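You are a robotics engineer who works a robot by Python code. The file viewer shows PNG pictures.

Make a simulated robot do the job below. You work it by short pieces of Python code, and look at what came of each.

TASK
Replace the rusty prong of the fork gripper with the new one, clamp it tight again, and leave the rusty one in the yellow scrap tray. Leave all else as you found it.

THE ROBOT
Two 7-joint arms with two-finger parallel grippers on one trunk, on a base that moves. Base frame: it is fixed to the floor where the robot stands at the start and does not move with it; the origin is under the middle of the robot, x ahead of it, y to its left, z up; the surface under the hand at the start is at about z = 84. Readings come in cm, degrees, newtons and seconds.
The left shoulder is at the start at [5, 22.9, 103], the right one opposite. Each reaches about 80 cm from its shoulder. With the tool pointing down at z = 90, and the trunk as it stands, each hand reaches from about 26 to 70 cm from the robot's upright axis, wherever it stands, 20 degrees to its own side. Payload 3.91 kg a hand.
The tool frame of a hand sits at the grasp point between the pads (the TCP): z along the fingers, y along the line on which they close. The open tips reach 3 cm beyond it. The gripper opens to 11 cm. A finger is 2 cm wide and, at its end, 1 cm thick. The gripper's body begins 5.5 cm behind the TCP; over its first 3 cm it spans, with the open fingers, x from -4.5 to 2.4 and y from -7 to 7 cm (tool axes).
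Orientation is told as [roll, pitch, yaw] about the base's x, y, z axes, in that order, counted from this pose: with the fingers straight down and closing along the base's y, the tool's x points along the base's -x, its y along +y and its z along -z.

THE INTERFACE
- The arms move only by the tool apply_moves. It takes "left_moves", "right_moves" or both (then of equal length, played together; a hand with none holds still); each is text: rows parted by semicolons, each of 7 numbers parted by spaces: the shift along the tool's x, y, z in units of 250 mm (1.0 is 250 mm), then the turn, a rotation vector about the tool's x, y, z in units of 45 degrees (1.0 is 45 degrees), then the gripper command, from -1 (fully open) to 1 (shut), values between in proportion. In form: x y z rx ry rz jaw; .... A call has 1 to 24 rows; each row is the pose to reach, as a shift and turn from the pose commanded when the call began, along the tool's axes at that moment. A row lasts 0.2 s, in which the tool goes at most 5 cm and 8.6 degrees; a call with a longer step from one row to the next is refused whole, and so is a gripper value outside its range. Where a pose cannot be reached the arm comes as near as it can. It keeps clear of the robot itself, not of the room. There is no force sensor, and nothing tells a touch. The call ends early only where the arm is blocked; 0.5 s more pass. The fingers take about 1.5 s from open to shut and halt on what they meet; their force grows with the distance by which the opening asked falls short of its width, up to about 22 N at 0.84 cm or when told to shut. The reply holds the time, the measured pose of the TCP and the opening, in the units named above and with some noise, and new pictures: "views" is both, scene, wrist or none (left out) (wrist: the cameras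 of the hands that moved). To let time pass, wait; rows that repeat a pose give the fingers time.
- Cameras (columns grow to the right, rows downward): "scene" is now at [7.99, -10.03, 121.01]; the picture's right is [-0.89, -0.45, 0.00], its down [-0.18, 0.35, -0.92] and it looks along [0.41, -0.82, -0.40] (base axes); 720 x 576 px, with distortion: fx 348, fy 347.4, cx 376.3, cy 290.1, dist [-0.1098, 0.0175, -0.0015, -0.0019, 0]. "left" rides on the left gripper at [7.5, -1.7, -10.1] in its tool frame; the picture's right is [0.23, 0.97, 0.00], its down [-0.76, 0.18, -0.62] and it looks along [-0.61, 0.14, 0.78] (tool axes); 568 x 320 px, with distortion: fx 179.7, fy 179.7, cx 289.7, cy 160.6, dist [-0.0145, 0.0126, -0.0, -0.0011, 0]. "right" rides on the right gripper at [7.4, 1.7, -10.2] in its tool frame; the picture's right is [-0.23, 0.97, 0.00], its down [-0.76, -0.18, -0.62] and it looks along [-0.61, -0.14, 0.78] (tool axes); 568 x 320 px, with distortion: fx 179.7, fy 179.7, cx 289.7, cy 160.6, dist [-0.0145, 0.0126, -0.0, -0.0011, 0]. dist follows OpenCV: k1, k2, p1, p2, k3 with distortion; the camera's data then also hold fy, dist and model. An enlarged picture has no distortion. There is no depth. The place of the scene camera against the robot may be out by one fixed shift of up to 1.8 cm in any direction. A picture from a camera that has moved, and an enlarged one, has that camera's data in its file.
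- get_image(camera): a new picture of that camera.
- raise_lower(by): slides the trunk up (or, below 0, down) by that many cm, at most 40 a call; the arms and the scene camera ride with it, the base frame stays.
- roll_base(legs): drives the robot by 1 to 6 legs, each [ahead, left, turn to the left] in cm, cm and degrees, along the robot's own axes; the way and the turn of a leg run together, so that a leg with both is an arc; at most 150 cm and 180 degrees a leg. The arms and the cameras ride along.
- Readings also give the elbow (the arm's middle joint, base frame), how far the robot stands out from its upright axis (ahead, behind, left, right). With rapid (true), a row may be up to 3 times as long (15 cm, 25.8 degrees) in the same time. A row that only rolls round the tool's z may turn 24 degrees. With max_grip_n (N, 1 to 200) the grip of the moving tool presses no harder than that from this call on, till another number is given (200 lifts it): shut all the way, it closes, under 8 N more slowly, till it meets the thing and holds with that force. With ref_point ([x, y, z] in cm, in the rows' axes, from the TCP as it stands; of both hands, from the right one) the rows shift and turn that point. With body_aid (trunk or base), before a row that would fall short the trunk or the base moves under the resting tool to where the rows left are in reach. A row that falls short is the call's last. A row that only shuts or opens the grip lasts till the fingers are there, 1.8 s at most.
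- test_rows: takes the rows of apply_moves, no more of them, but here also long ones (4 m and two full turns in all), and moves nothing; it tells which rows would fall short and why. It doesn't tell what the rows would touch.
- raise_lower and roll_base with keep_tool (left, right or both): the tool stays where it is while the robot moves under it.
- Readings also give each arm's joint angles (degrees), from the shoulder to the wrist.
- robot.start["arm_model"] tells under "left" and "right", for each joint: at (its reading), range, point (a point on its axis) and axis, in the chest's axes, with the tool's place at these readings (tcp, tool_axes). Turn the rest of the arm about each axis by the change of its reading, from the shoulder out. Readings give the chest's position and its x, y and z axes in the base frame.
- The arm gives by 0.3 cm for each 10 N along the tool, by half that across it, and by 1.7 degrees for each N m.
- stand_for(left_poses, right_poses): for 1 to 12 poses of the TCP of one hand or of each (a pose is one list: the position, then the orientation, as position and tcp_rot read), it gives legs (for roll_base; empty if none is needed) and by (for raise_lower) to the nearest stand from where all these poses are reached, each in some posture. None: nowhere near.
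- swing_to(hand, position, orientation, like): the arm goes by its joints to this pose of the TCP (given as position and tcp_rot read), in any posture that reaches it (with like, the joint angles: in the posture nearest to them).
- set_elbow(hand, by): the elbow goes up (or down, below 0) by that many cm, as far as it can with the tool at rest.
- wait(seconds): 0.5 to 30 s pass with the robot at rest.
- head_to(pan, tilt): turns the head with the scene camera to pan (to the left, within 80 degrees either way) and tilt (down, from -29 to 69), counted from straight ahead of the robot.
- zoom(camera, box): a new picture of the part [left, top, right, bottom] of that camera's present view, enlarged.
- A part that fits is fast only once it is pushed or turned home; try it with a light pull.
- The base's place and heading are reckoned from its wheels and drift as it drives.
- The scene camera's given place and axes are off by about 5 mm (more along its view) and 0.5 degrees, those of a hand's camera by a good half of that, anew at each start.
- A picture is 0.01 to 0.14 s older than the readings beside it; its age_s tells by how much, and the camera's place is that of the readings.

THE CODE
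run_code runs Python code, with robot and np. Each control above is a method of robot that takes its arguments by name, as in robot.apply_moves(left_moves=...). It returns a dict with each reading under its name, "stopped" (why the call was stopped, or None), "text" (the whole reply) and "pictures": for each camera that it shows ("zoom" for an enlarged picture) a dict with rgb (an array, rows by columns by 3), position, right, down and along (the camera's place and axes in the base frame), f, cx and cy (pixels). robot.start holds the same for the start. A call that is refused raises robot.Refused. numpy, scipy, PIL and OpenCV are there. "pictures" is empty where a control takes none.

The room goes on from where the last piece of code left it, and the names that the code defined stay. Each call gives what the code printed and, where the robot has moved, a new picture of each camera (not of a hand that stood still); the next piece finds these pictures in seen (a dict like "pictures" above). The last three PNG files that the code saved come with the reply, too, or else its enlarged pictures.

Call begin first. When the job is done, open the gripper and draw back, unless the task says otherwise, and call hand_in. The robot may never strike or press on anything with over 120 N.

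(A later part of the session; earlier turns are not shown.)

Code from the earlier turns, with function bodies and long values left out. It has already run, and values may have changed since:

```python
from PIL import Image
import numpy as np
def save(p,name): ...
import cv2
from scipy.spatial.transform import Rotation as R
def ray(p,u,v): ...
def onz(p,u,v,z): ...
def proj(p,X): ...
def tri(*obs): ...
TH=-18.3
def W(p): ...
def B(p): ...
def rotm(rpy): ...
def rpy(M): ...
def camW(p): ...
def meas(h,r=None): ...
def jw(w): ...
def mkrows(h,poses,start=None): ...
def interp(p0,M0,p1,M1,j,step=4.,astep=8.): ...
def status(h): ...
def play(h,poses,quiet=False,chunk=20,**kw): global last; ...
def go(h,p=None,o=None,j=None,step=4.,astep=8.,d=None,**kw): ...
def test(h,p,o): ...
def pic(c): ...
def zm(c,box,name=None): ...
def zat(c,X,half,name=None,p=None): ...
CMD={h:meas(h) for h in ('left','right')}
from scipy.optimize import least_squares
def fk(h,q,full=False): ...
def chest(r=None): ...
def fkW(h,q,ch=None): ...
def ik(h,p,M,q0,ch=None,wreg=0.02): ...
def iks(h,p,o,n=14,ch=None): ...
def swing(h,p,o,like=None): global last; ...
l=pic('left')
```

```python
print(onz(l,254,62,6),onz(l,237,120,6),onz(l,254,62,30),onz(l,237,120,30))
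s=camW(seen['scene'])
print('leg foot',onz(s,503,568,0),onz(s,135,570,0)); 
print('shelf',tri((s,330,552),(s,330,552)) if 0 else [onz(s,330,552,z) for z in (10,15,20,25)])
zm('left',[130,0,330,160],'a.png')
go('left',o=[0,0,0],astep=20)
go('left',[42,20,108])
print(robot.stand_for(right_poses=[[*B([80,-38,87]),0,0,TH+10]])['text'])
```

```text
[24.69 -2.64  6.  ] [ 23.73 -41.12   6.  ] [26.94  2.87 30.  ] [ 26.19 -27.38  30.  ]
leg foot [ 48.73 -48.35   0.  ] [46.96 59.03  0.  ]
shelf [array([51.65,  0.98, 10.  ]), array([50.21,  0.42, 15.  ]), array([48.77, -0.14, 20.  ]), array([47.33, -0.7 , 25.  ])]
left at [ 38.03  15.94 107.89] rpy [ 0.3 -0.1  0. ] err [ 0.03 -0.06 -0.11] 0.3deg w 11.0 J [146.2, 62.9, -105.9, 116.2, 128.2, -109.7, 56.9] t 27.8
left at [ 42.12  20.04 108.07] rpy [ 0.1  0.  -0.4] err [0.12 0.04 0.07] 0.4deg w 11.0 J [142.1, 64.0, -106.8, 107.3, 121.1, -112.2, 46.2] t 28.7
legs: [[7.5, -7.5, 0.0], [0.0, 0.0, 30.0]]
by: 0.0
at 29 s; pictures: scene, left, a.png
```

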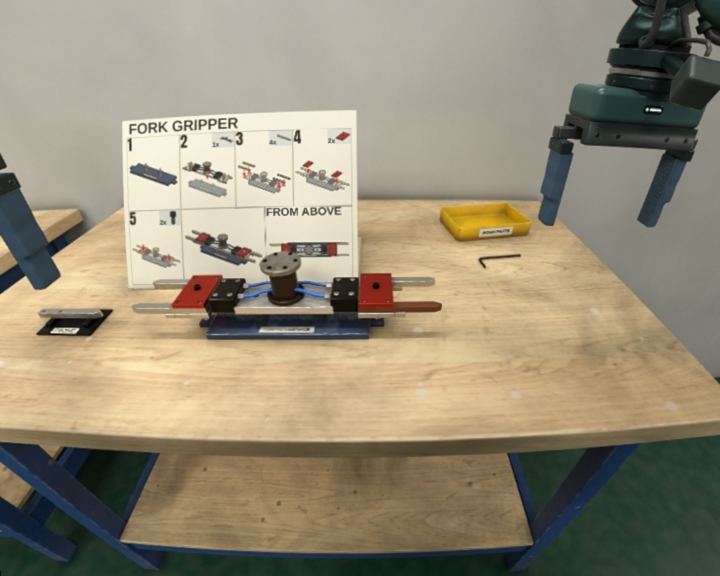

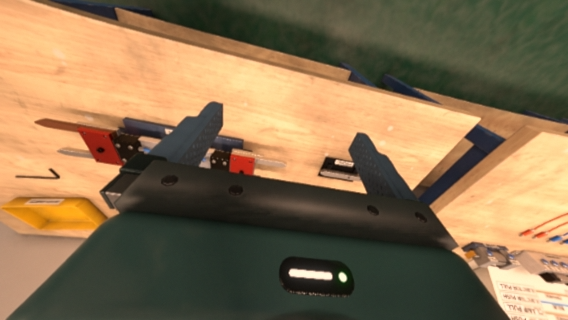

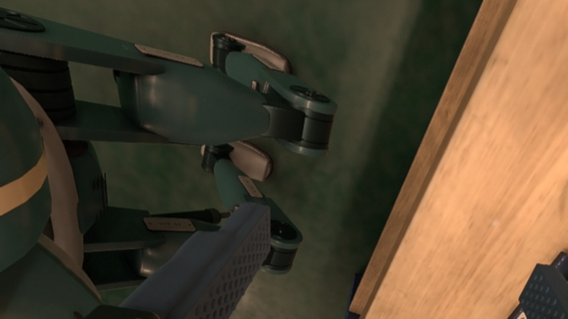

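```python
import datetime
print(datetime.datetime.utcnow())
r=robot.get_image(camera='right'); print(r.keys(), r['text'])
np.set_printoptions(precision=3,suppress=True,linewidth=150)
for i in range(4):
    p=robot.get_image(camera='right')['pictures']['right']; print(p['position'],p['along'],p['right'])
P=[];Q=[];JJ=[]
for i in range(12):
    last=robot.wait(seconds=0.5); p,M=meas('right');P.append(p);Q.append(rpy(M));JJ.append(last['right_joint angles'])
P=np.array(P);Q=np.array(Q);JJ=np.array(JJ);print(P.mean(0),P.std(0),Q.mean(0),Q.std(0),JJ.std(0))
F=np.array([fkW('right',q)[0] for q in JJ]);print(F.mean(0),F.std(0))
for i in range(2):
    p=robot.get_image(camera='right')['pictures']['right']; print(p['position'],p['along'],p['right'])
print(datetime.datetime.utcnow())
```

```text
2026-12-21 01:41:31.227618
dict_keys(['stopped', 'text', 'taken', 'pictures']) taken
[ 21.99 -90.68 117.08] [ 0.532 -0.323 -0.782] [0.519 0.855 0.   ]
[ 21.99 -90.68 117.08] [ 0.532 -0.323 -0.782] [0.519 0.855 0.   ]
[ 21.99 -90.68 117.08] [ 0.532 -0.323 -0.782] [0.519 0.855 0.   ]
[ 21.99 -90.68 117.08] [ 0.532 -0.323 -0.782] [0.519 0.855 0.   ]
[ 53.968 -36.016 106.86 ] [0. 0. 0.] [-0.1  0.   0.2] [0. 0. 0.] [0. 0. 0. 0. 0. 0. 0.]
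[ 54.052 -35.989 106.906] [0. 0. 0.]
[ 22.   -90.68 117.08] [ 0.532 -0.323 -0.782] [0.519 0.855 0.   ]
[ 22.   -90.68 117.08] [ 0.532 -0.323 -0.782] [0.519 0.855 0.   ]
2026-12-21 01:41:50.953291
at 35 s; pictures: scene
```

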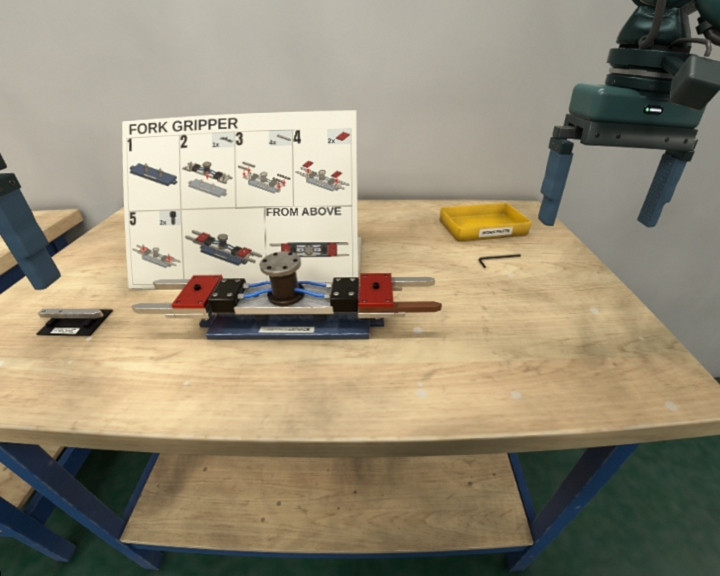

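```python
np.set_printoptions(precision=4,suppress=True,linewidth=170)
def camM(p): return np.array([p['right'],p['down'],p['along']]).T
log=[]
for d in [(1,0,0),(-1,0,0),(0,1,0),(0,-1,0),(0,0,1),(0,0,-1),(0.05,0,0),(-0.05,0,0)]:
    go('right',d=d,quiet=True); p=pic('right'); pm,Mm=meas('right'); pc,Mc=CMD['right']
    print('read-cmd',pm-pc,rpy(Mm),'| cam in read',Mm.T@(p['position']-pm),Mm.T@p['along'],'| cam in cmd',Mc.T@(p['position']-pc),Mc.T@p['along'], 'fk',fkW('right',last['right_joint angles'])[0]-pc, last['chest position'])
```

```text
read-cmd [-0.0607  0.1368 -0.09  ] [-0.1  0.1  0.2] | cam in read [  7.3453   1.5744 -10.29  ] [-0.6072 -0.1386  0.7823] | cam in cmd [  7.3935   1.7036 -10.21  ] [-0.6064 -0.1379  0.7831] fk [-0.13   -0.0402 -0.0144] [-8.75, -55.92, 103.08]
read-cmd [-0.2091 -0.0851  0.12  ] [-0.1 -0.1  0.2] | cam in read [  7.3027   1.714  -10.0358] [-0.6063 -0.1416  0.7825] | cam in cmd [  7.5353   1.6209 -10.14  ] [-0.6082 -0.1409  0.7812] fk [-0.2407 -0.2255 -0.0513] [-8.76, -55.93, 103.07]
read-cmd [-0.0959 -0.026  -0.05  ] [-0.1  0.   0.2] | cam in read [  7.4309   1.6981 -10.413 ] [-0.6074 -0.1388  0.7821] | cam in cmd [  7.5328   1.6644 -10.36  ] [-0.6079 -0.138   0.7819] fk [-0.1989 -0.1219 -0.0462] [-8.75, -55.93, 103.07]
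read-cmd [ 0.0029 -0.0255 -0.02  ] [0.  0.1 0.2] | cam in read [  7.4173   1.6845 -10.1971] [-0.6077 -0.1417  0.7814] | cam in cmd [  7.4024   1.6332 -10.19  ] [-0.6068 -0.1396  0.7825] fk [-0.0658 -0.1594 -0.0362] [-8.76, -55.94, 103.07]
read-cmd [-0.0476 -0.0001 -0.01  ] [-0.1  0.   0.2] | cam in read [  7.3425   1.6853 -10.213 ] [-0.6066 -0.1387  0.7827] | cam in cmd [  7.396    1.6775 -10.2   ] [-0.6071 -0.1379  0.7825] fk [-0.1265 -0.1398 -0.0346] [-8.75, -55.94, 103.07]
read-cmd [0.0824 0.1483 0.    ] [-0.1  0.1  0.2] | cam in read [  7.3838   1.4672 -10.2697] [-0.607  -0.1391  0.7825] | cam in cmd [  7.2887   1.6076 -10.28  ] [-0.6061 -0.1384  0.7833] fk [-0.0106 -0.1247 -0.102 ] [-8.74, -55.94, 103.07]
read-cmd [0.0197 0.1546 0.01  ] [-0.1  0.1  0.2] | cam in read [  7.3964   1.4736 -10.2697] [-0.6073 -0.1391  0.7823] | cam in cmd [  7.3639   1.6203 -10.29  ] [-0.6064 -0.1384  0.7831] fk [-0.0806 -0.1176 -0.016 ] [-8.75, -55.93, 103.07]
read-cmd [0.0602 0.1515 0.03  ] [-0.1  0.   0.2] | cam in read [  7.3659   1.4672 -10.2726] [-0.6061 -0.1391  0.7831] | cam in cmd [  7.3108   1.6108 -10.3   ] [-0.6066 -0.1383  0.7829] fk [-0.0433 -0.0933  0.0321] [-8.76, -55.93, 103.07]
at 39 s; pictures: scene
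```

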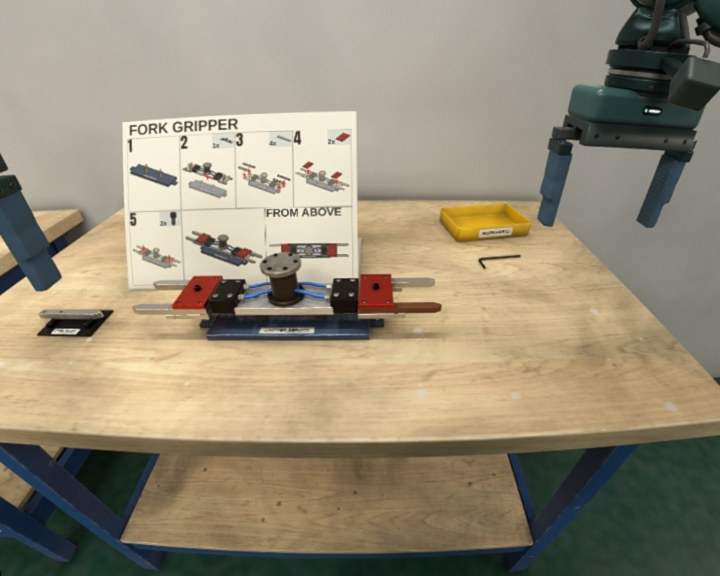

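```python
np.set_printoptions(precision=2,suppress=True,linewidth=170)
def roll(legs,**kw):
    global last
    c0,A0=chest()
    last=robot.roll_base(legs=legs,**kw)
    c1,A1=chest()
    for h in CMD:
        if kw.get('keep_tool') in (h,'both'): continue
        p,M=CMD[h]; D=A1@A0.T
        yaw=np.arctan2(D[1,0],D[0,0]); D=R.from_euler('z',yaw).as_matrix()
        dp=c1-c0; dp[2]=0
        CMD[h]=(c0+dp+D@(p-c0),D@M)
    print('stopped',last['stopped'],'chest',c1,np.degrees(np.arctan2(A1[1,0],A1[0,0])),last['stands out'])
    status('left');status('right')
go('right',[52,-42,108],[0,0,0])
roll([[3.3,-8,0],[0,0,35]])
last=robot.head_to(pan=-50,tilt=32)
```

```text
right at [ 52.17 -42.05 108.15] rpy [0.1 0.  0.3] err [ 0.17 -0.05  0.15] 0.3deg w 10.99 J [128.6, 50.3, -101.7, 84.6, -66.8, 110.3, -144.7] t 39.8
stopped None chest [  9.88 -19.21 102.91] 34.31543960626567 [50.3, 29.5, 56.7, 52.0]
left at [ 21.23  26.54 107.84] rpy [ 0.2 -0.2 34.5] err [ 0.2   0.21 -0.16] 0.4deg w 11.0 J [142.1, 64.0, -106.7, 107.4, 121.0, -112.1, 46.3] t 42.7
right at [ 64.82 -18.61 108.14] rpy [-0.2  0.1 34.9] err [0.21 0.27 0.14] 0.3deg w 10.99 J [128.6, 50.1, -101.8, 84.5, -66.8, 110.4, -144.7] t 42.7
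at 44 s; pictures: scene, right, left
```

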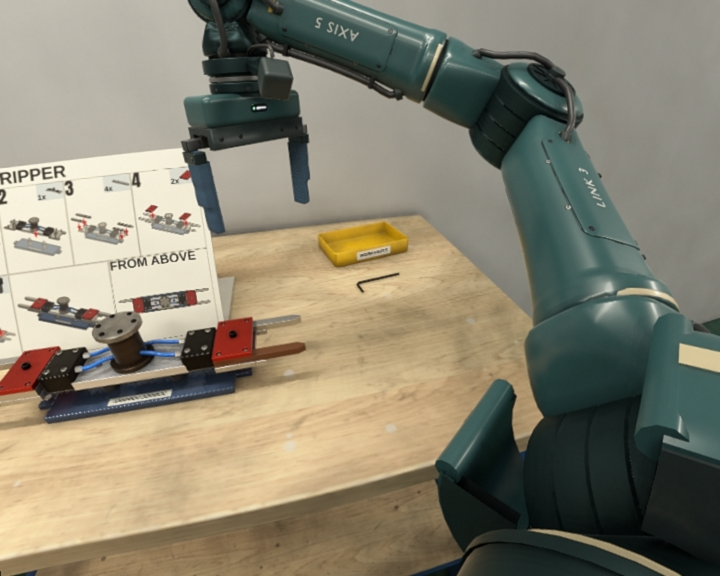

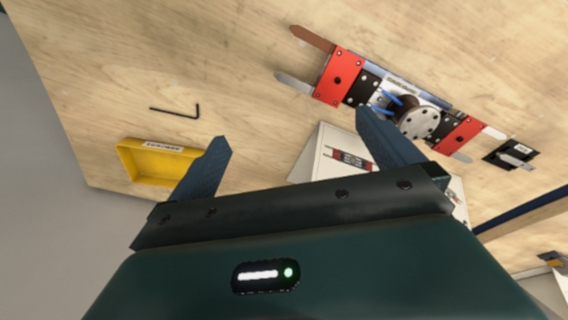

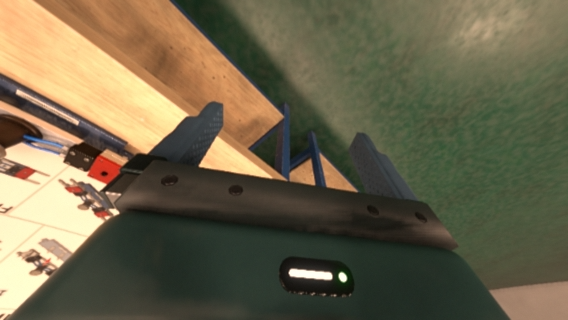

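```python
s=camW(seen['scene']); rr=camW(seen['right'])
print(tri((s,358,283),(rr,197,117)),tri((s,399,274),(rr,150,107)),tri((s,362,292),(rr,198,104)))
iks('right',[79,-38,97],[0,0,100]);print()
iks('right',[68,-34,106],[0,0,100]);print()
chW=(np.array([10.5,-8,103.]),np.eye(3))
Mh=R.from_euler('y',-90,degrees=True).as_matrix()@rotm([0,0,90]);print(Mh)
iks('right',[56,-14,104],Mh,ch=chW);print()
iks('left',[58.7,-8,105],[0,0,-90],ch=chW);print()
```

```text
(array([ 78.84, -32.7 ,  85.11]), [0.122, 0.122]) (array([ 80.1 , -41.33,  85.05]), [0.015, 0.015]) (array([ 76.29, -32.87,  84.6 ]), [0.143, 0.143])
[117.   6. 105.  64.  58.  87.  49.] elbow [ 52.48 -23.89 116.44] margin 28.0
[-37. 123.  27.  64. 119. -89. -74.] elbow [ 51.33 -49.73 115.72] margin 24.0
[ 112.    5.   97.   64. -114.  -92. -134.] elbow [ 53.08 -22.9  114.24] margin 23.0
[-34. 127.  17.  64. -53.  84. 103.] elbow [ 50.89 -48.48 117.73] margin 20.0

[130. -14. 100.  88.  51.  92.  43.] elbow [ 43.1  -17.37 122.45] margin 9.0
[-11. 123.  21.  88. 123. -98. -56.] elbow [ 45.62 -53.42 119.93] margin 17.0
[ 130.  -14.  100.   88. -128.  -93. -137.] elbow [ 43.2  -17.24 122.25] margin 9.0
[ -8. 128.  14.  88. -52.  93. 121.] elbow [ 44.5  -52.49 121.97] margin 19.0

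[[-0. -0.  1.]
 [-1.  0.  0.]
 [-0. -1. -0.]]
[ 31.  -5. -40. 134. 144.  84. 114.] elbow [ 32.46 -26.97  77.27] margin 10.0
[ 34.  -1. -42. 134. -34. -88. -62.] elbow [ 34.12 -29.15  78.19] margin 10.0
[ 140.   10. -130.  134. -149.   92. -131.] elbow [ 36.22 -34.66 125.84] margin 10.0

[ 127.    5. -109.   66.  -51.   93.  146.] elbow [ 40.65  15.88 121.2 ] margin 22.0
[120.   7. -96.  66. 118. -99. -30.] elbow [ 42.53  16.67 118.19] margin 16.0
at 44 s; pictures: none, as the robot has not moved
```

```python
go('right',[68,-33,108])
swing('right',[74,-35,105],[0,0,100],like=[120,25,-100,70,117,-98,-10])
```

```text
right at [ 68.29 -32.89 108.  ] rpy [ 0.2 -0.1 35. ] err [0.29 0.11 0.  ] 0.3deg w 10.99 J [142.3, 66.4, -114.7, 84.5, -72.0, 115.5, -163.0] t 45.5
right at [ 73.89 -34.89 104.98] rpy [ 0.1 -0.3 99.9] err [-0.11  0.11 -0.02] 0.3deg w 10.99 J [135.9, 64.9, -116.2, 72.9, 103.2, -110.5, -59.5] t 51.3
at 51 s; pictures: scene, right
```

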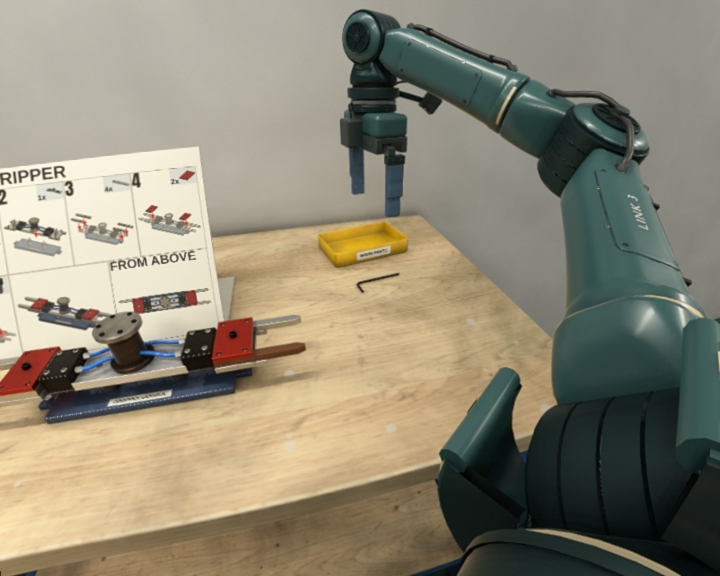

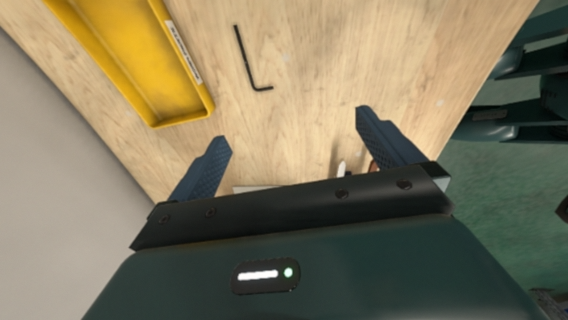

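```python
def grab(h,box=(140,0,424,160)):
    q=zm(h,box); q['cmd']=(CMD[h][0].copy(),CMD[h][1].copy()); q['meas']=meas(h); return q
def calib_run(h,P0,lst):
    out=[]
    for dist,ro,pi,ya in lst:
        M=R.from_euler('xy',[ro,pi],degrees=True).as_matrix()@rotm([0,0,ya])
        p=np.array(P0)-M[:,2]*dist
        ok=go(h,p,M,quiet=True)
        if not ok: break
        robot.wait(seconds=0.5)
        out.append(grab(h)); pm,Mm=meas(h); print(pm-p,'%.2f'%np.degrees(R.from_matrix(M.T@Mm).magnitude()),last[h+'_joint angles'])
    return out
lst=[(17,0,0,100),(12,0,0,100),(9,0,0,100),(12,0,0,60),(12,0,0,20),(13,15,0,20),(13,0,-20,60),(13,0,-22,100),(13,-18,0,100),(13,18,0,100),(12,0,0,140),(12,0,0,175),(13,0,-18,150),(16,0,0,130),(10,0,-10,100)]
FR=calib_run('right',[74,-37,84.7],lst)
go('right',[76,-37,97],[0,0,100])
Image.fromarray(np.vstack([np.hstack([f['rgb'] for f in FR[i:i+3]]) for i in range(0,len(FR)//3*3,3)])).save('a.png')
```

```text
[-0.03  0.21  0.12] 0.28 [134.3, 70.0, -116.5, 76.8, 100.6, -108.2, -60.5]
[-0.   -0.08 -0.01] 0.28 [129.4, 73.9, -116.9, 81.9, 98.7, -102.3, -59.2]
[ 0.08  0.03 -0.07] 0.28 [126.2, 75.5, -117.4, 83.8, 97.8, -98.5, -58.9]
[0.07 0.04 0.02] 0.33 [129.4, 73.7, -117.0, 81.6, 98.7, -102.3, -19.1]
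[0.05 0.02 0.01] 0.10 [130.8, 73.6, -118.7, 81.8, 99.0, -102.2, 20.7]
[-0.09 -0.04  0.02] 0.17 [132.4, 82.5, -114.6, 78.7, 105.0, -100.4, 12.8]
[-0.15 -0.06 -0.04] 0.40 [132.5, 88.8, -110.5, 110.5, 82.0, -99.0, -7.1]
[ 0.06  0.03 -0.01] 0.24 [129.9, 90.5, -107.4, 113.4, 80.0, -98.3, -46.0]
[-0.03 -0.17 -0.08] 0.26 [120.1, 61.9, -111.2, 80.1, 90.6, -112.0, -52.3]
[-0.02  0.15  0.02] 0.24 [121.4, 84.4, -101.8, 77.8, 105.1, -100.7, -68.6]
[ 0.01 -0.08  0.05] 0.00 [121.3, 74.7, -106.1, 82.0, 96.1, -105.0, -98.6]
[0.04 0.2  0.03] 0.10 [123.3, 74.2, -108.3, 81.4, 96.7, -105.0, -134.1]
[ 0.04 -0.02  0.09] 0.46 [126.6, 87.5, -104.1, 108.0, 83.3, -100.1, -97.6]
[-0.09  0.1   0.02] 0.14 [125.5, 71.8, -105.6, 78.1, 97.0, -110.2, -89.7]
[ 0.   -0.14  0.18] 0.16 [121.3, 83.1, -105.5, 97.5, 88.0, -98.1, -52.5]
right at [ 75.98 -37.06  97.23] rpy [  0.1  -0.2 100.1] err [-0.02 -0.06  0.23] 0.2deg w 10.99 J [119.4, 71.4, -105.0, 75.0, 95.7, -105.0, -62.7] t 78.2
at 78 s; pictures: scene, right, a.png
```

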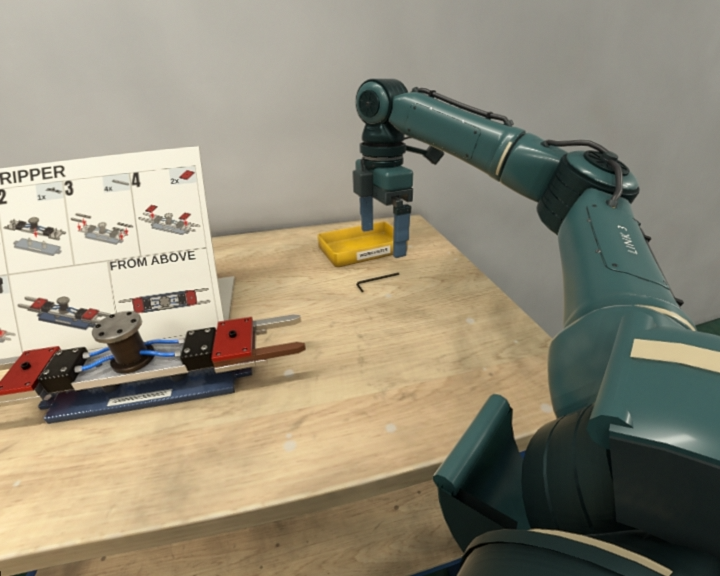

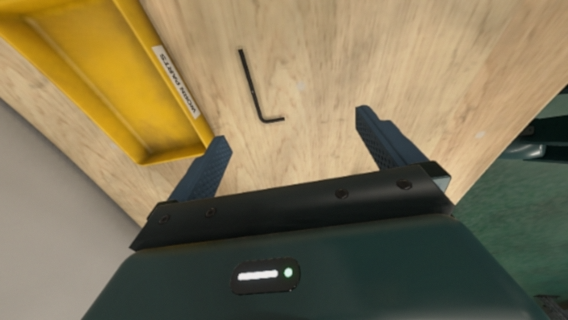

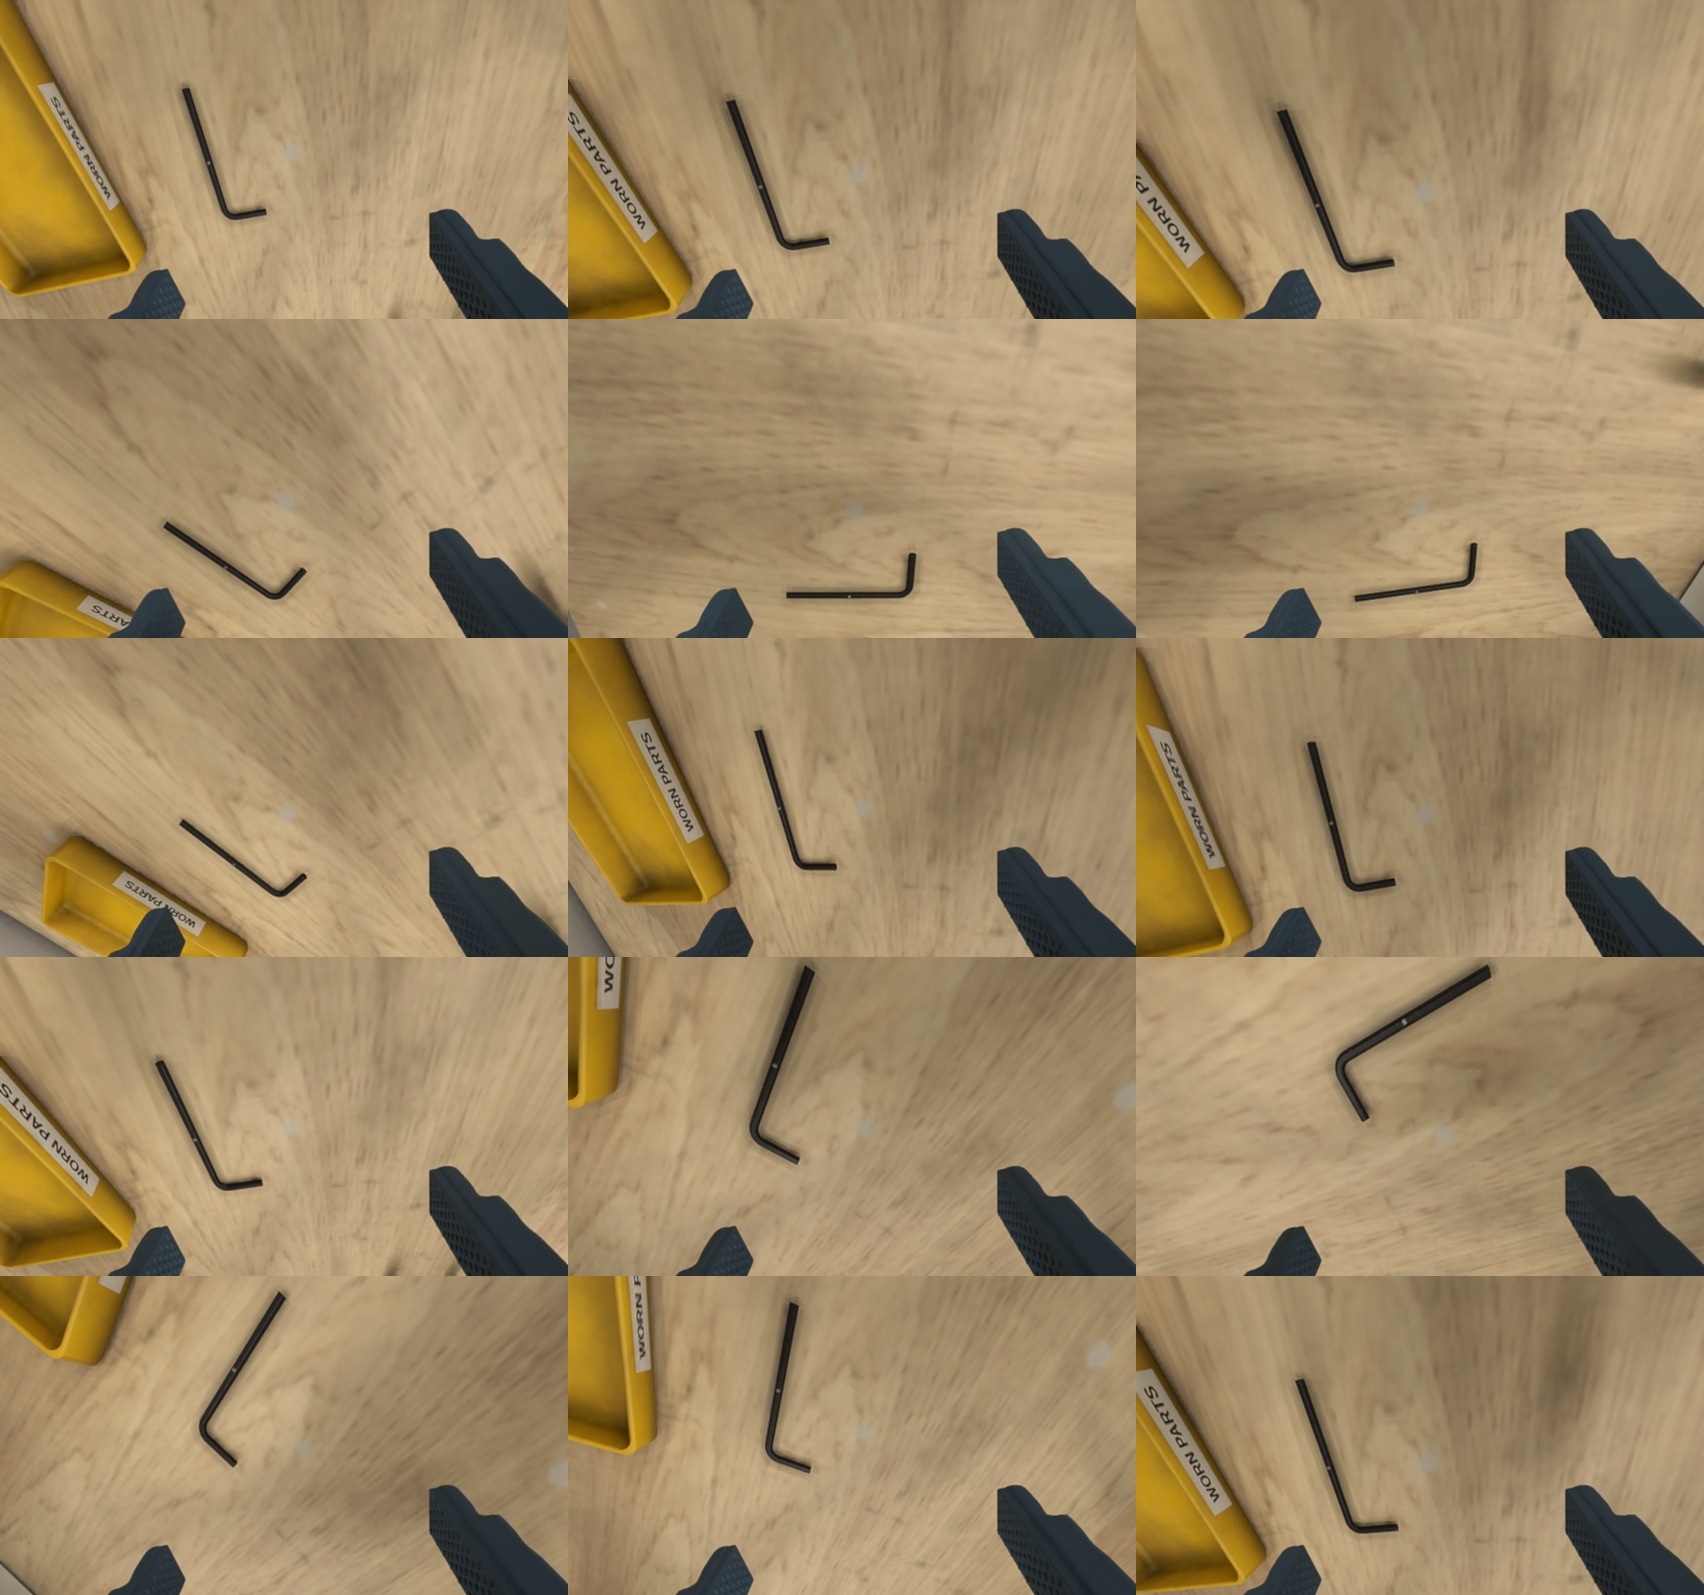

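```python
def nominal(frames):
    c=np.mean([f['cmd'][1].T@(f['position']-f['cmd'][0]) for f in frames],0)
    Rm=R.from_matrix([f['cmd'][1].T@camM(f) for f in frames]).mean().as_matrix()
    return c,Rm
def setcam(f,mount,pose=None):
    p,M=pose or f['cmd']; c,Rm=mount; q=dict(f); C=M@Rm
    q['position']=p+M@c; q['right'],q['down'],q['along']=C[:,0],C[:,1],C[:,2]; return q
def projN(p,X):
    Y=(np.asarray(X,float)-p['position'])@camM(p)
    return np.stack([p['f']*Y[...,0]/Y[...,2]+p['cx'],p['f']*Y[...,1]/Y[...,2]+p['cy']],-1)
def backN(p,uv,z):
    uv=np.asarray(uv,float)
    d=np.stack([(uv[...,0]-p['cx'])/p['f'],(uv[...,1]-p['cy'])/p['f'],np.ones(uv.shape[:-1])],-1)@camM(p).T
    return p['position']+d*((z-p['position'][2])/d[...,2])[...,None]
def ortho(p,c,z,half,res,img=None):
    n=int(2*half/res); a=(np.arange(n)-n/2)*res
    X=np.stack([c[0]-a[:,None]+0*a[None,:],c[1]-a[None,:]+0*a[:,None],np.full((n,n),z)],-1)
    uv=projN(p,X).astype(np.float32)
    return cv2.remap(p['rgb'] if img is None else img,uv[...,0],uv[...,1],cv2.INTER_LINEAR),X
def woodmask(rgb):
    x=cv2.GaussianBlur(rgb.astype(np.float32),(0,0),1); r,g,b=x[...,0],x[...,1],x[...,2]
    m=(r>95)&(b>0.42*r)&(r>b*1.03)&(g>0.6*r)
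    return cv2.erode(m.astype(np.uint8),np.ones((9,9),np.uint8),borderValue=0)
def matches(frames,mount,zt,P0,half=14,res=0.06,ps=24,sr=20,poses=None,thr=0.75):
    O=[];cams=[]
    for i,f in enumerate(frames):
        q=setcam(f,mount,None if poses is None else poses[i]); cams.append(q)
        g,X=ortho(q,P0,zt,half,res,cv2.cvtColor(f['rgb'],cv2.COLOR_RGB2GRAY).astype(np.float32))
        m,_=ortho(q,P0,zt,half,res,woodmask(f['rgb']).astype(np.float32))
        g=cv2.GaussianBlur(g,(0,0),1.2); m=(m>0.99).astype(np.float32)
        g=(g-cv2.GaussianBlur(g*m,(0,0),8)/np.maximum(cv2.GaussianBlur(m,(0,0),8),1e-3))*m
        O.append((g,m))
    n=O[0][0].shape[0]; out=[]
    for i in range(len(frames)):
        for j in range(i+1,len(frames)):
            for a in range(ps+sr,n-ps-sr,40):
                for b in range(ps+sr,n-ps-sr,40):
                    if O[i][1][a-ps:a+ps,b-ps:b+ps].min()<1 or O[j][1][a-ps-4:a+ps+4,b-ps-4:b+ps+4].mean()<0.99: continue
                    c=cv2.matchTemplate(O[j][0][a-ps-sr:a+ps+sr,b-ps-sr:b+ps+sr],O[i][0][a-ps:a+ps,b-ps:b+ps],cv2.TM_CCOEFF_NORMED)
                    y,x=np.unravel_index(c.argmax(),c.shape)
                    if c[y,x]<thr or min(y,x)==0 or max(y,x)==2*sr: continue
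                    dy=0.5*(c[y-1,x]-c[y+1,x])/(c[y-1,x]-2*c[y,x]+c[y+1,x]); dx=0.5*(c[y,x-1]-c[y,x+1])/(c[y,x-1]-2*c[y,x]+c[y,x+1])
                    Xi=X[a,b]; Xj=Xi-np.array([(y+dy-sr)*res,(x+dx-sr)*res,0])
                    out.append((i,j,*projN(cams[i],Xi),*projN(cams[j],Xj)))
    return np.array(out)
def ba(frames,mount0,zt0,mt,sp=0.04,sa=0.1,sm=0.02):
    n=len(frames); I=mt[:,0].astype(int);J=mt[:,1].astype(int)
    def unpack(x):
        mount=(mount0[0]+x[:3],R.from_rotvec(x[3:6],degrees=True).as_matrix()@mount0[1])
        poses=[(f['cmd'][0]+x[7+6*i:10+6*i],R.from_rotvec(x[10+6*i:13+6*i],degrees=True).as_matrix()@f['cmd'][1]) for i,f in enumerate(frames)]
        return mount,zt0+x[6],poses
    def f(x):
        mount,zt,poses=unpack(x); A=np.zeros((len(mt),3));Bq=A.copy()
        for i in range(n):
            q=setcam(frames[i],mount,poses[i])
            A[I==i]=backN(q,mt[I==i,2:4],zt); Bq[J==i]=backN(q,mt[J==i,4:6],zt)
        e=(A-Bq)[:,:2].ravel()/sm
        e=np.sign(e)*np.sqrt(np.log1p(e*e))*0.5
        return np.r_[e,x[:3]/0.4,x[3:6]/0.5,(x[7:].reshape(n,6)/np.array([sp]*3+[sa]*3)).ravel()]
    s=least_squares(f,np.zeros(7+6*n),max_nfev=40)
    cov=np.linalg.inv(s.jac.T@s.jac)
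    print('dmount',s.x[:7],'sd',np.sqrt(np.diag(cov))[:7],'median res',np.median(np.abs(s.fun[:2*len(mt)])),'pose sd',s.x[7:].reshape(n,6).std(0))
    return unpack(s.x)
NOM={'right':nominal(FR)}; print(NOM['right'])
mt=matches(FR,NOM['right'],84.6,[74,-37]); print(len(mt))
mR,zt,poses=ba(FR,NOM['right'],84.6,mt,sm=0.05)
mt=matches(FR,mR,zt,[74,-37],sr=6,poses=poses); print(len(mt))
mR,zt,poses=ba(FR,NOM['right'],84.6,mt); print(mR,zt)
```

```text
(array([  7.37,   1.71, -10.22]), array([[-0.23, -0.76, -0.61],
       [ 0.97, -0.18, -0.14],
       [ 0.  , -0.62,  0.78]]))
3257
dmount [-0.02  0.08 -0.11  0.07 -0.07 -0.12 -0.64] sd [0.05 0.04 0.14 0.05 0.05 0.17 0.06] median res 0.06430685544472832 pose sd [0.05 0.04 0.04 0.07 0.1  0.08]
3607
dmount [-0.02  0.08 -0.04  0.07 -0.11 -0.1  -0.66] sd [0.04 0.03 0.13 0.03 0.03 0.12 0.06] median res 0.10799527351819094 pose sd [0.05 0.04 0.05 0.11 0.12 0.09]
(array([  7.34,   1.79, -10.26]), array([[-0.23, -0.76, -0.61],
       [ 0.97, -0.17, -0.14],
       [ 0.  , -0.63,  0.78]])) 83.94305418188787
at 78 s; pictures: none, as the robot has not moved
```

```python
ZT=83.95
MOUNT={'right':mR}
def hz(h,box):
    q=zm(h,box); q['cmd']=(CMD[h][0].copy(),CMD[h][1].copy())
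    return setcam(q,MOUNT[h]) if h in MOUNT else q
def hpic(h):
    q=pic(h); q['cmd']=(CMD[h][0].copy(),CMD[h][1].copy())
    return setcam(q,MOUNT[h]) if h in MOUNT else q
def T2W(h,x): return CMD[h][0]+np.asarray(x,float)@CMD[h][1].T
def W2T(h,X): return (np.asarray(X,float)-CMD[h][0])@CMD[h][1]
def hat(h,X,half=47):
    q=hpic(h); u,v=proj(q,X); hv=half*320/568
    u=np.clip(u,half,568-half); v=np.clip(v,hv,320-hv)
    return hz(h,[u-half,v-hv,u+half,v+hv])
def draw(q,pts=(),lines=(),sc=2,col=(0,255,0)):
    im=cv2.resize(q['rgb'],None,fx=sc,fy=sc,interpolation=cv2.INTER_CUBIC)
    def P(X): 
        u=(proj(q,X)+0.5)*sc-0.5; return (int(round(u[0]*16)),int(round(u[1]*16)))
    for X in pts: cv2.circle(im,P(X),40,col,1,cv2.LINE_AA,4)
    for L in lines:
        for a,b in zip(L[:-1],L[1:]): cv2.line(im,P(a),P(b),col,1,cv2.LINE_AA,4)
    return im
def sv(im,name): Image.fromarray(im).save(name)
go('right',[79,-36,91],[0,0,100],j=jw(3)); last=robot.wait(seconds=1.5); status('right')
q=hz('right',[200,50,370,170])
w=last['right_gripper_width']/2
L=[T2W('right',[[1,s*w,-2],[1,s*w,3],[-1,s*w,3],[-1,s*w,-2]]) for s in (1,-1)]+[T2W('right',[[1,s*w,3],[1,s*(w+1),3]]) for s in (1,-1)]
sv(draw(q,lines=L),'a.png')
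im,X=ortho(q,[79,-37],ZT+0.25,7,0.014); sv(im,'b.png')
```

```text
right at [ 78.93 -35.95  91.14] rpy [  0.3   0.1 100.2] err [-0.07  0.05  0.14] 0.4deg w 6.02 J [111.2, 68.1, -107.6, 69.4, 96.6, -95.0, -65.5] t 79.0
right at [ 78.93 -35.93  91.14] rpy [  0.2   0.2 100.1] err [-0.07  0.07  0.14] 0.3deg w 3.04 J [111.2, 68.1, -107.6, 69.5, 96.5, -95.0, -65.4] t 80.8
at 81 s; pictures: scene, right, a.png, b.png
```

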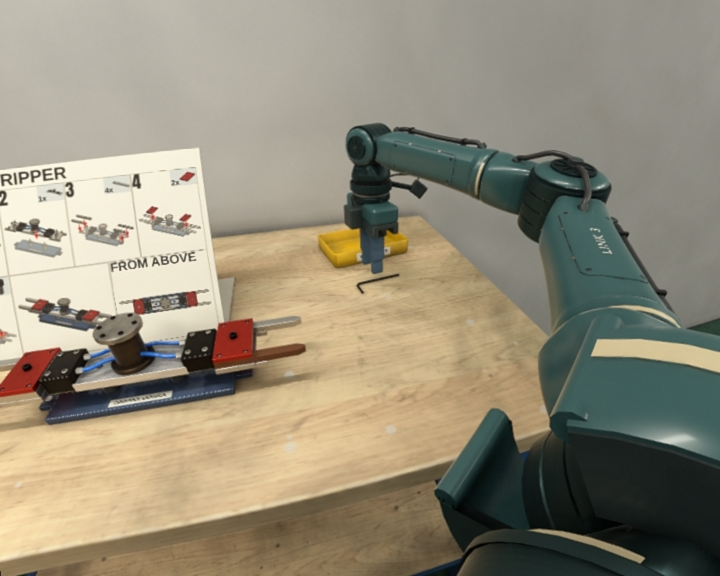

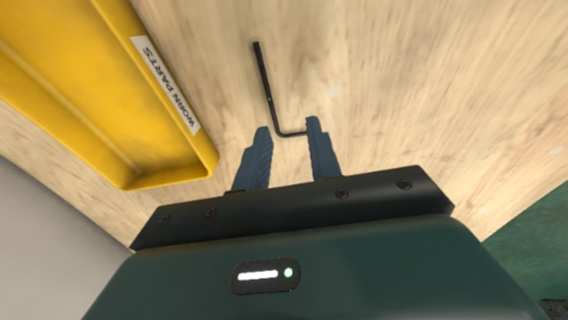

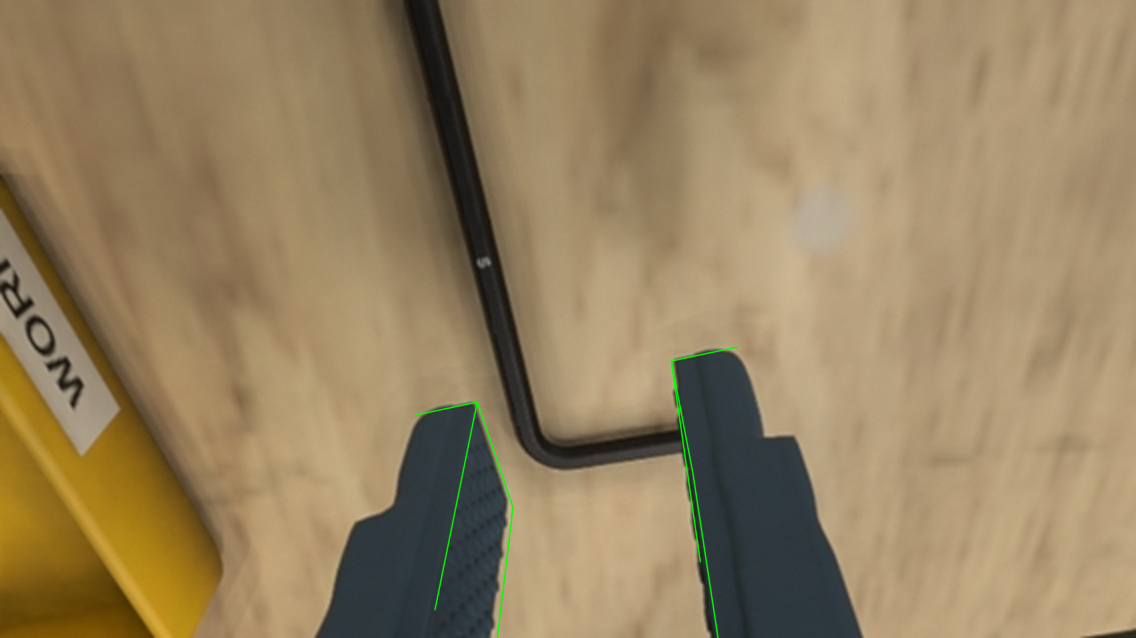

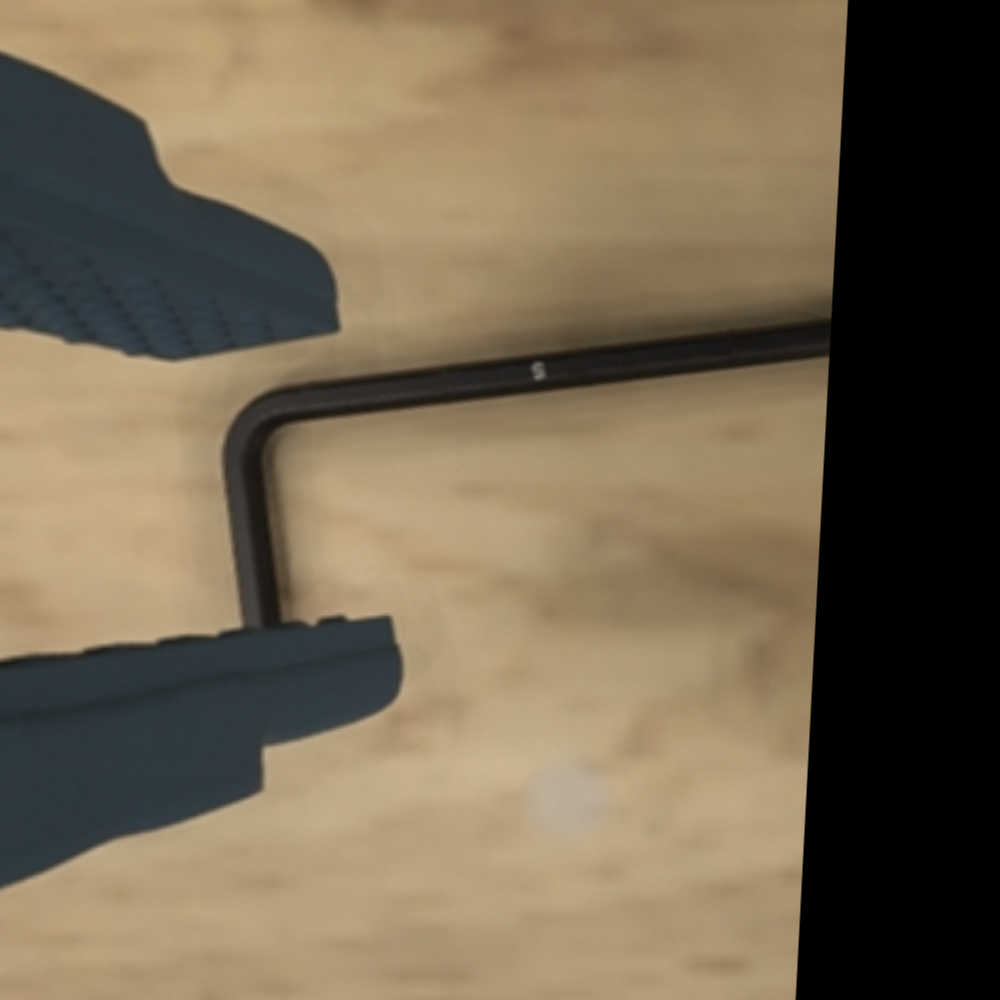

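```python
ims=[]
for i in (2,11):
    q=setcam(FR[i],mR,poses[i]); im,X=ortho(q,[79,-37.5],ZT+0.25,6,0.016)
    g=im.astype(float).mean(2); m=(g<75); m[:,:60]=0
    n,lab,st,cen=cv2.connectedComponentsWithStats(m.astype(np.uint8))
    k=lab[int((79-80.9)/0.016+375),int((-37.5+38.5)/0.016+375)]
    P=X[lab==k][:,:2]; Lg=P[P[:,1]<-35]; a=np.polyfit(Lg[:,1],Lg[:,0],1); ang=np.degrees(np.arctan(-a[0]))
    e1=np.array([-a[0],-1]);e1/=np.linalg.norm(e1); e2=np.array([e1[1],-e1[0]])
    s1=P@e1;s2=P@e2; c2=np.mean(Lg@e2); c1=np.mean(s1[s2>c2+1.2])
    print('ang',ang,'corner',c1*e1+c2*e2,'long',s1.max()-c1,'short',s2.max()-c2,'e1',e1,e2)
    ims.append(im)
sv(np.hstack(ims),'a.png')
```

```text
ang 7.3835216610543934 corner [ 80.02 -33.13] long 9.040990713987519 short 3.2617673672780683 e1 [ 0.13 -0.99] [-0.99 -0.13]
ang 7.20877058670809 corner [ 80.04 -33.13] long 9.063156678338459 short 3.2782023010569077 e1 [ 0.13 -0.99] [-0.99 -0.13]
at 81 s; pictures: a.png
```

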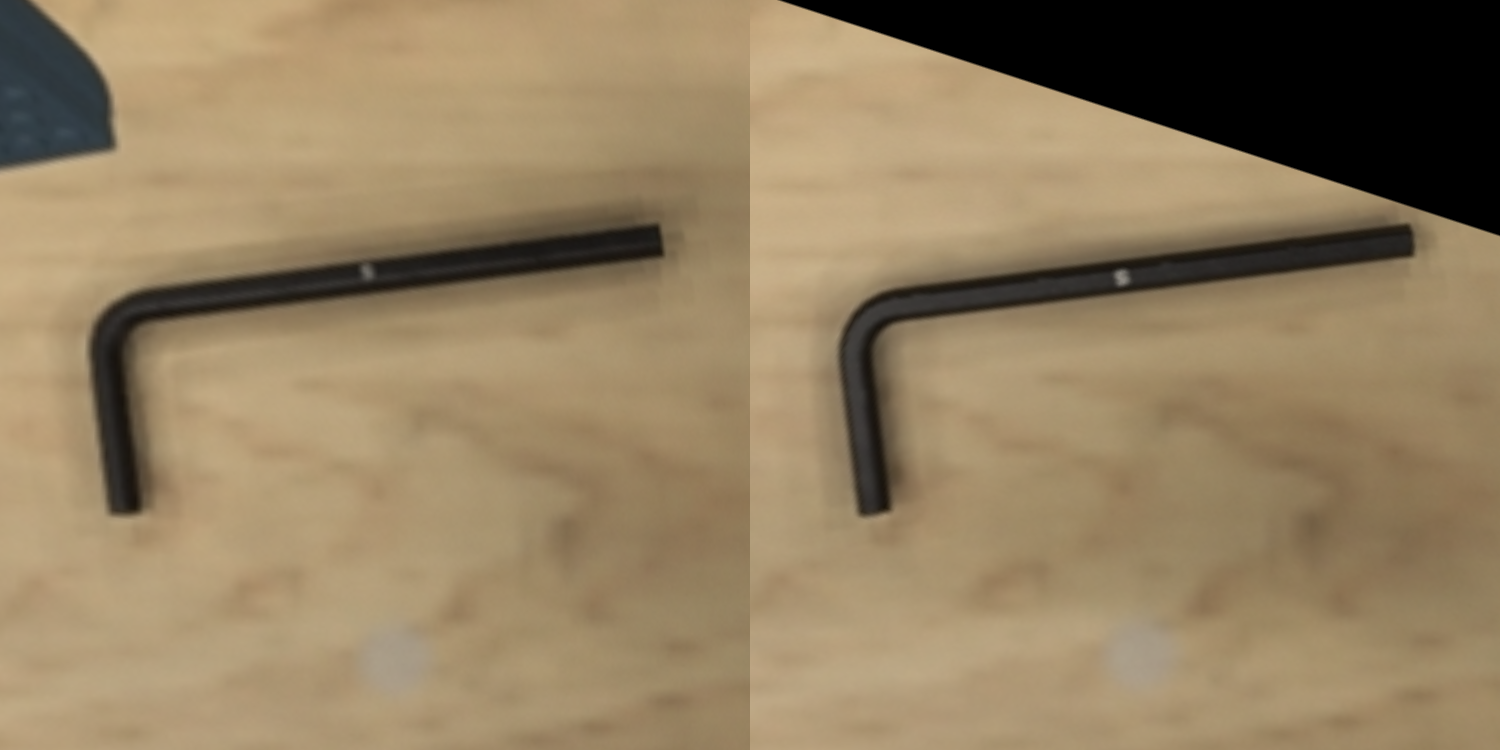

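```python
def regpose(f,mount,refs,P0,half=14,res=0.06,ps=24,sr=14):
    # refs: list of cams (already posed); returns correction of tool pose
    q=setcam(f,mount); Xs=[];uv=[]
    def prep(q):
        g,X=ortho(q,P0,ZT,half,res,cv2.cvtColor(q['rgb'],cv2.COLOR_RGB2GRAY).astype(np.float32))
        m,_=ortho(q,P0,ZT,half,res,woodmask(q['rgb']).astype(np.float32))
        g=cv2.GaussianBlur(g,(0,0),1.2); m=(m>0.99).astype(np.float32)
        return (g-cv2.GaussianBlur(g*m,(0,0),8)/np.maximum(cv2.GaussianBlur(m,(0,0),8),1e-3))*m,m,X
    g,m,X=prep(q); n=g.shape[0]
    for rf in refs:
        g2,m2,_=prep(rf)
        for a in range(ps+sr,n-ps-sr,30):
            for b in range(ps+sr,n-ps-sr,30):
                if m[a-ps:a+ps,b-ps:b+ps].min()<1 or m2[a-ps-4:a+ps+4,b-ps-4:b+ps+4].mean()<0.99: continue
                c=cv2.matchTemplate(g2[a-ps-sr:a+ps+sr,b-ps-sr:b+ps+sr],g[a-ps:a+ps,b-ps:b+ps],cv2.TM_CCOEFF_NORMED)
                y,x=np.unravel_index(c.argmax(),c.shape)
                if c[y,x]<0.75 or min(y,x)==0 or max(y,x)==2*sr: continue
                dy=0.5*(c[y-1,x]-c[y+1,x])/(c[y-1,x]-2*c[y,x]+c[y+1,x]); dx=0.5*(c[y,x-1]-c[y,x+1])/(c[y,x-1]-2*c[y,x]+c[y,x+1])
                uv.append(projN(q,X[a,b])); Xs.append(X[a,b]-np.array([(y+dy-sr)*res,(x+dx-sr)*res,0]))
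    uv=np.array(uv);Xs=np.array(Xs)
    def pose(x): return (f['cmd'][0]+x[:3],R.from_rotvec(x[3:],degrees=True).as_matrix()@f['cmd'][1])
    s=least_squares(lambda x:(backN(setcam(f,mount,pose(x)),uv,ZT)-Xs)[:,:2].ravel(),np.zeros(6),loss='cauchy',f_scale=0.01)
    return s.x,len(uv),np.median(np.abs(s.fun))
REFS=[setcam(FR[i],mR,poses[i]) for i in (2,4,11,14)]
f=grab('right'); print(regpose(f,mR,REFS,[76,-38]))
print([np.round(poses[i][0]-FR[i]['cmd'][0],2) for i in range(15)])
print(last['robot x, y, heading'],chest()[0])
```

```text
(array([-0.24,  0.08,  0.24, -0.08,  0.12,  0.15]), 118, np.float64(0.006382911298000948))
[array([0.02, 0.05, 0.05]), array([ 0.01,  0.02, -0.02]), array([ 0.07, -0.03,  0.05]), array([ 0.1 ,  0.01, -0.02]), array([ 0.02, -0.02, -0.02]), array([-0.06, -0.01,  0.03]), array([-0.02,  0.06, -0.05]), array([-0.04, -0.  , -0.03]), array([-0.05, -0.09, -0.1 ]), array([ 0.  , -0.  , -0.01]), array([-0.07,  0.02,  0.03]), array([0.07, 0.04, 0.01]), array([ 0.  , -0.04,  0.03]), array([-0.06,  0.03, -0.05]), array([ 0.01, -0.04,  0.1 ])]
[-8.3, -64.6, 16.0] [  9.81 -19.2  103.19]
at 81 s; pictures: 134_zoom.png
```

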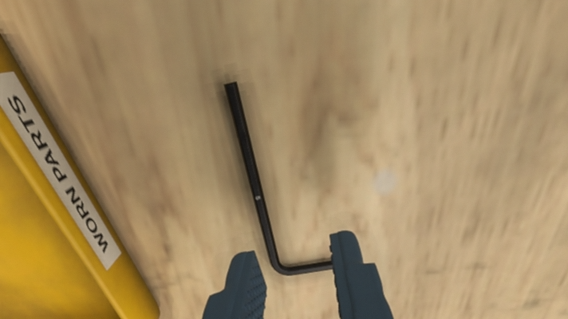

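```python
KEY0=np.array([80.03,-33.13,ZT+0.25]); KE1=np.array([np.sin(np.radians(7.3)),-np.cos(np.radians(7.3)),0])
G=KEY0+7.3*KE1; print(G)
go('right',[G[0]+0.2,G[1]-0.08,88.2],[0,0,97.2],j=jw(2.2),step=1); last=robot.wait(seconds=1)
f=grab('right'); x,n,e=regpose(f,mR,REFS,[78,-38]); print(x,n,e,'true',CMD['right'][0]+x[:3])
sv(f['rgb'],'a.png')
s=zat('scene',G,60,'b.png')
```

```text
[ 80.96 -40.37  84.2 ]
right at [ 81.17 -40.46  88.36] rpy [ 0.1  0.  97. ] err [ 0.01 -0.01  0.16] 0.2deg w 2.27 J [106.7, 69.0, -107.3, 61.2, 95.9, -91.4, -71.5] t 82.3
[-0.16  0.11  0.19 -0.21 -0.08 -0.19] 47 0.006201879919562003 true [ 81.   -40.34  88.39]
at 83 s; pictures: scene, right, a.png, b.png
```

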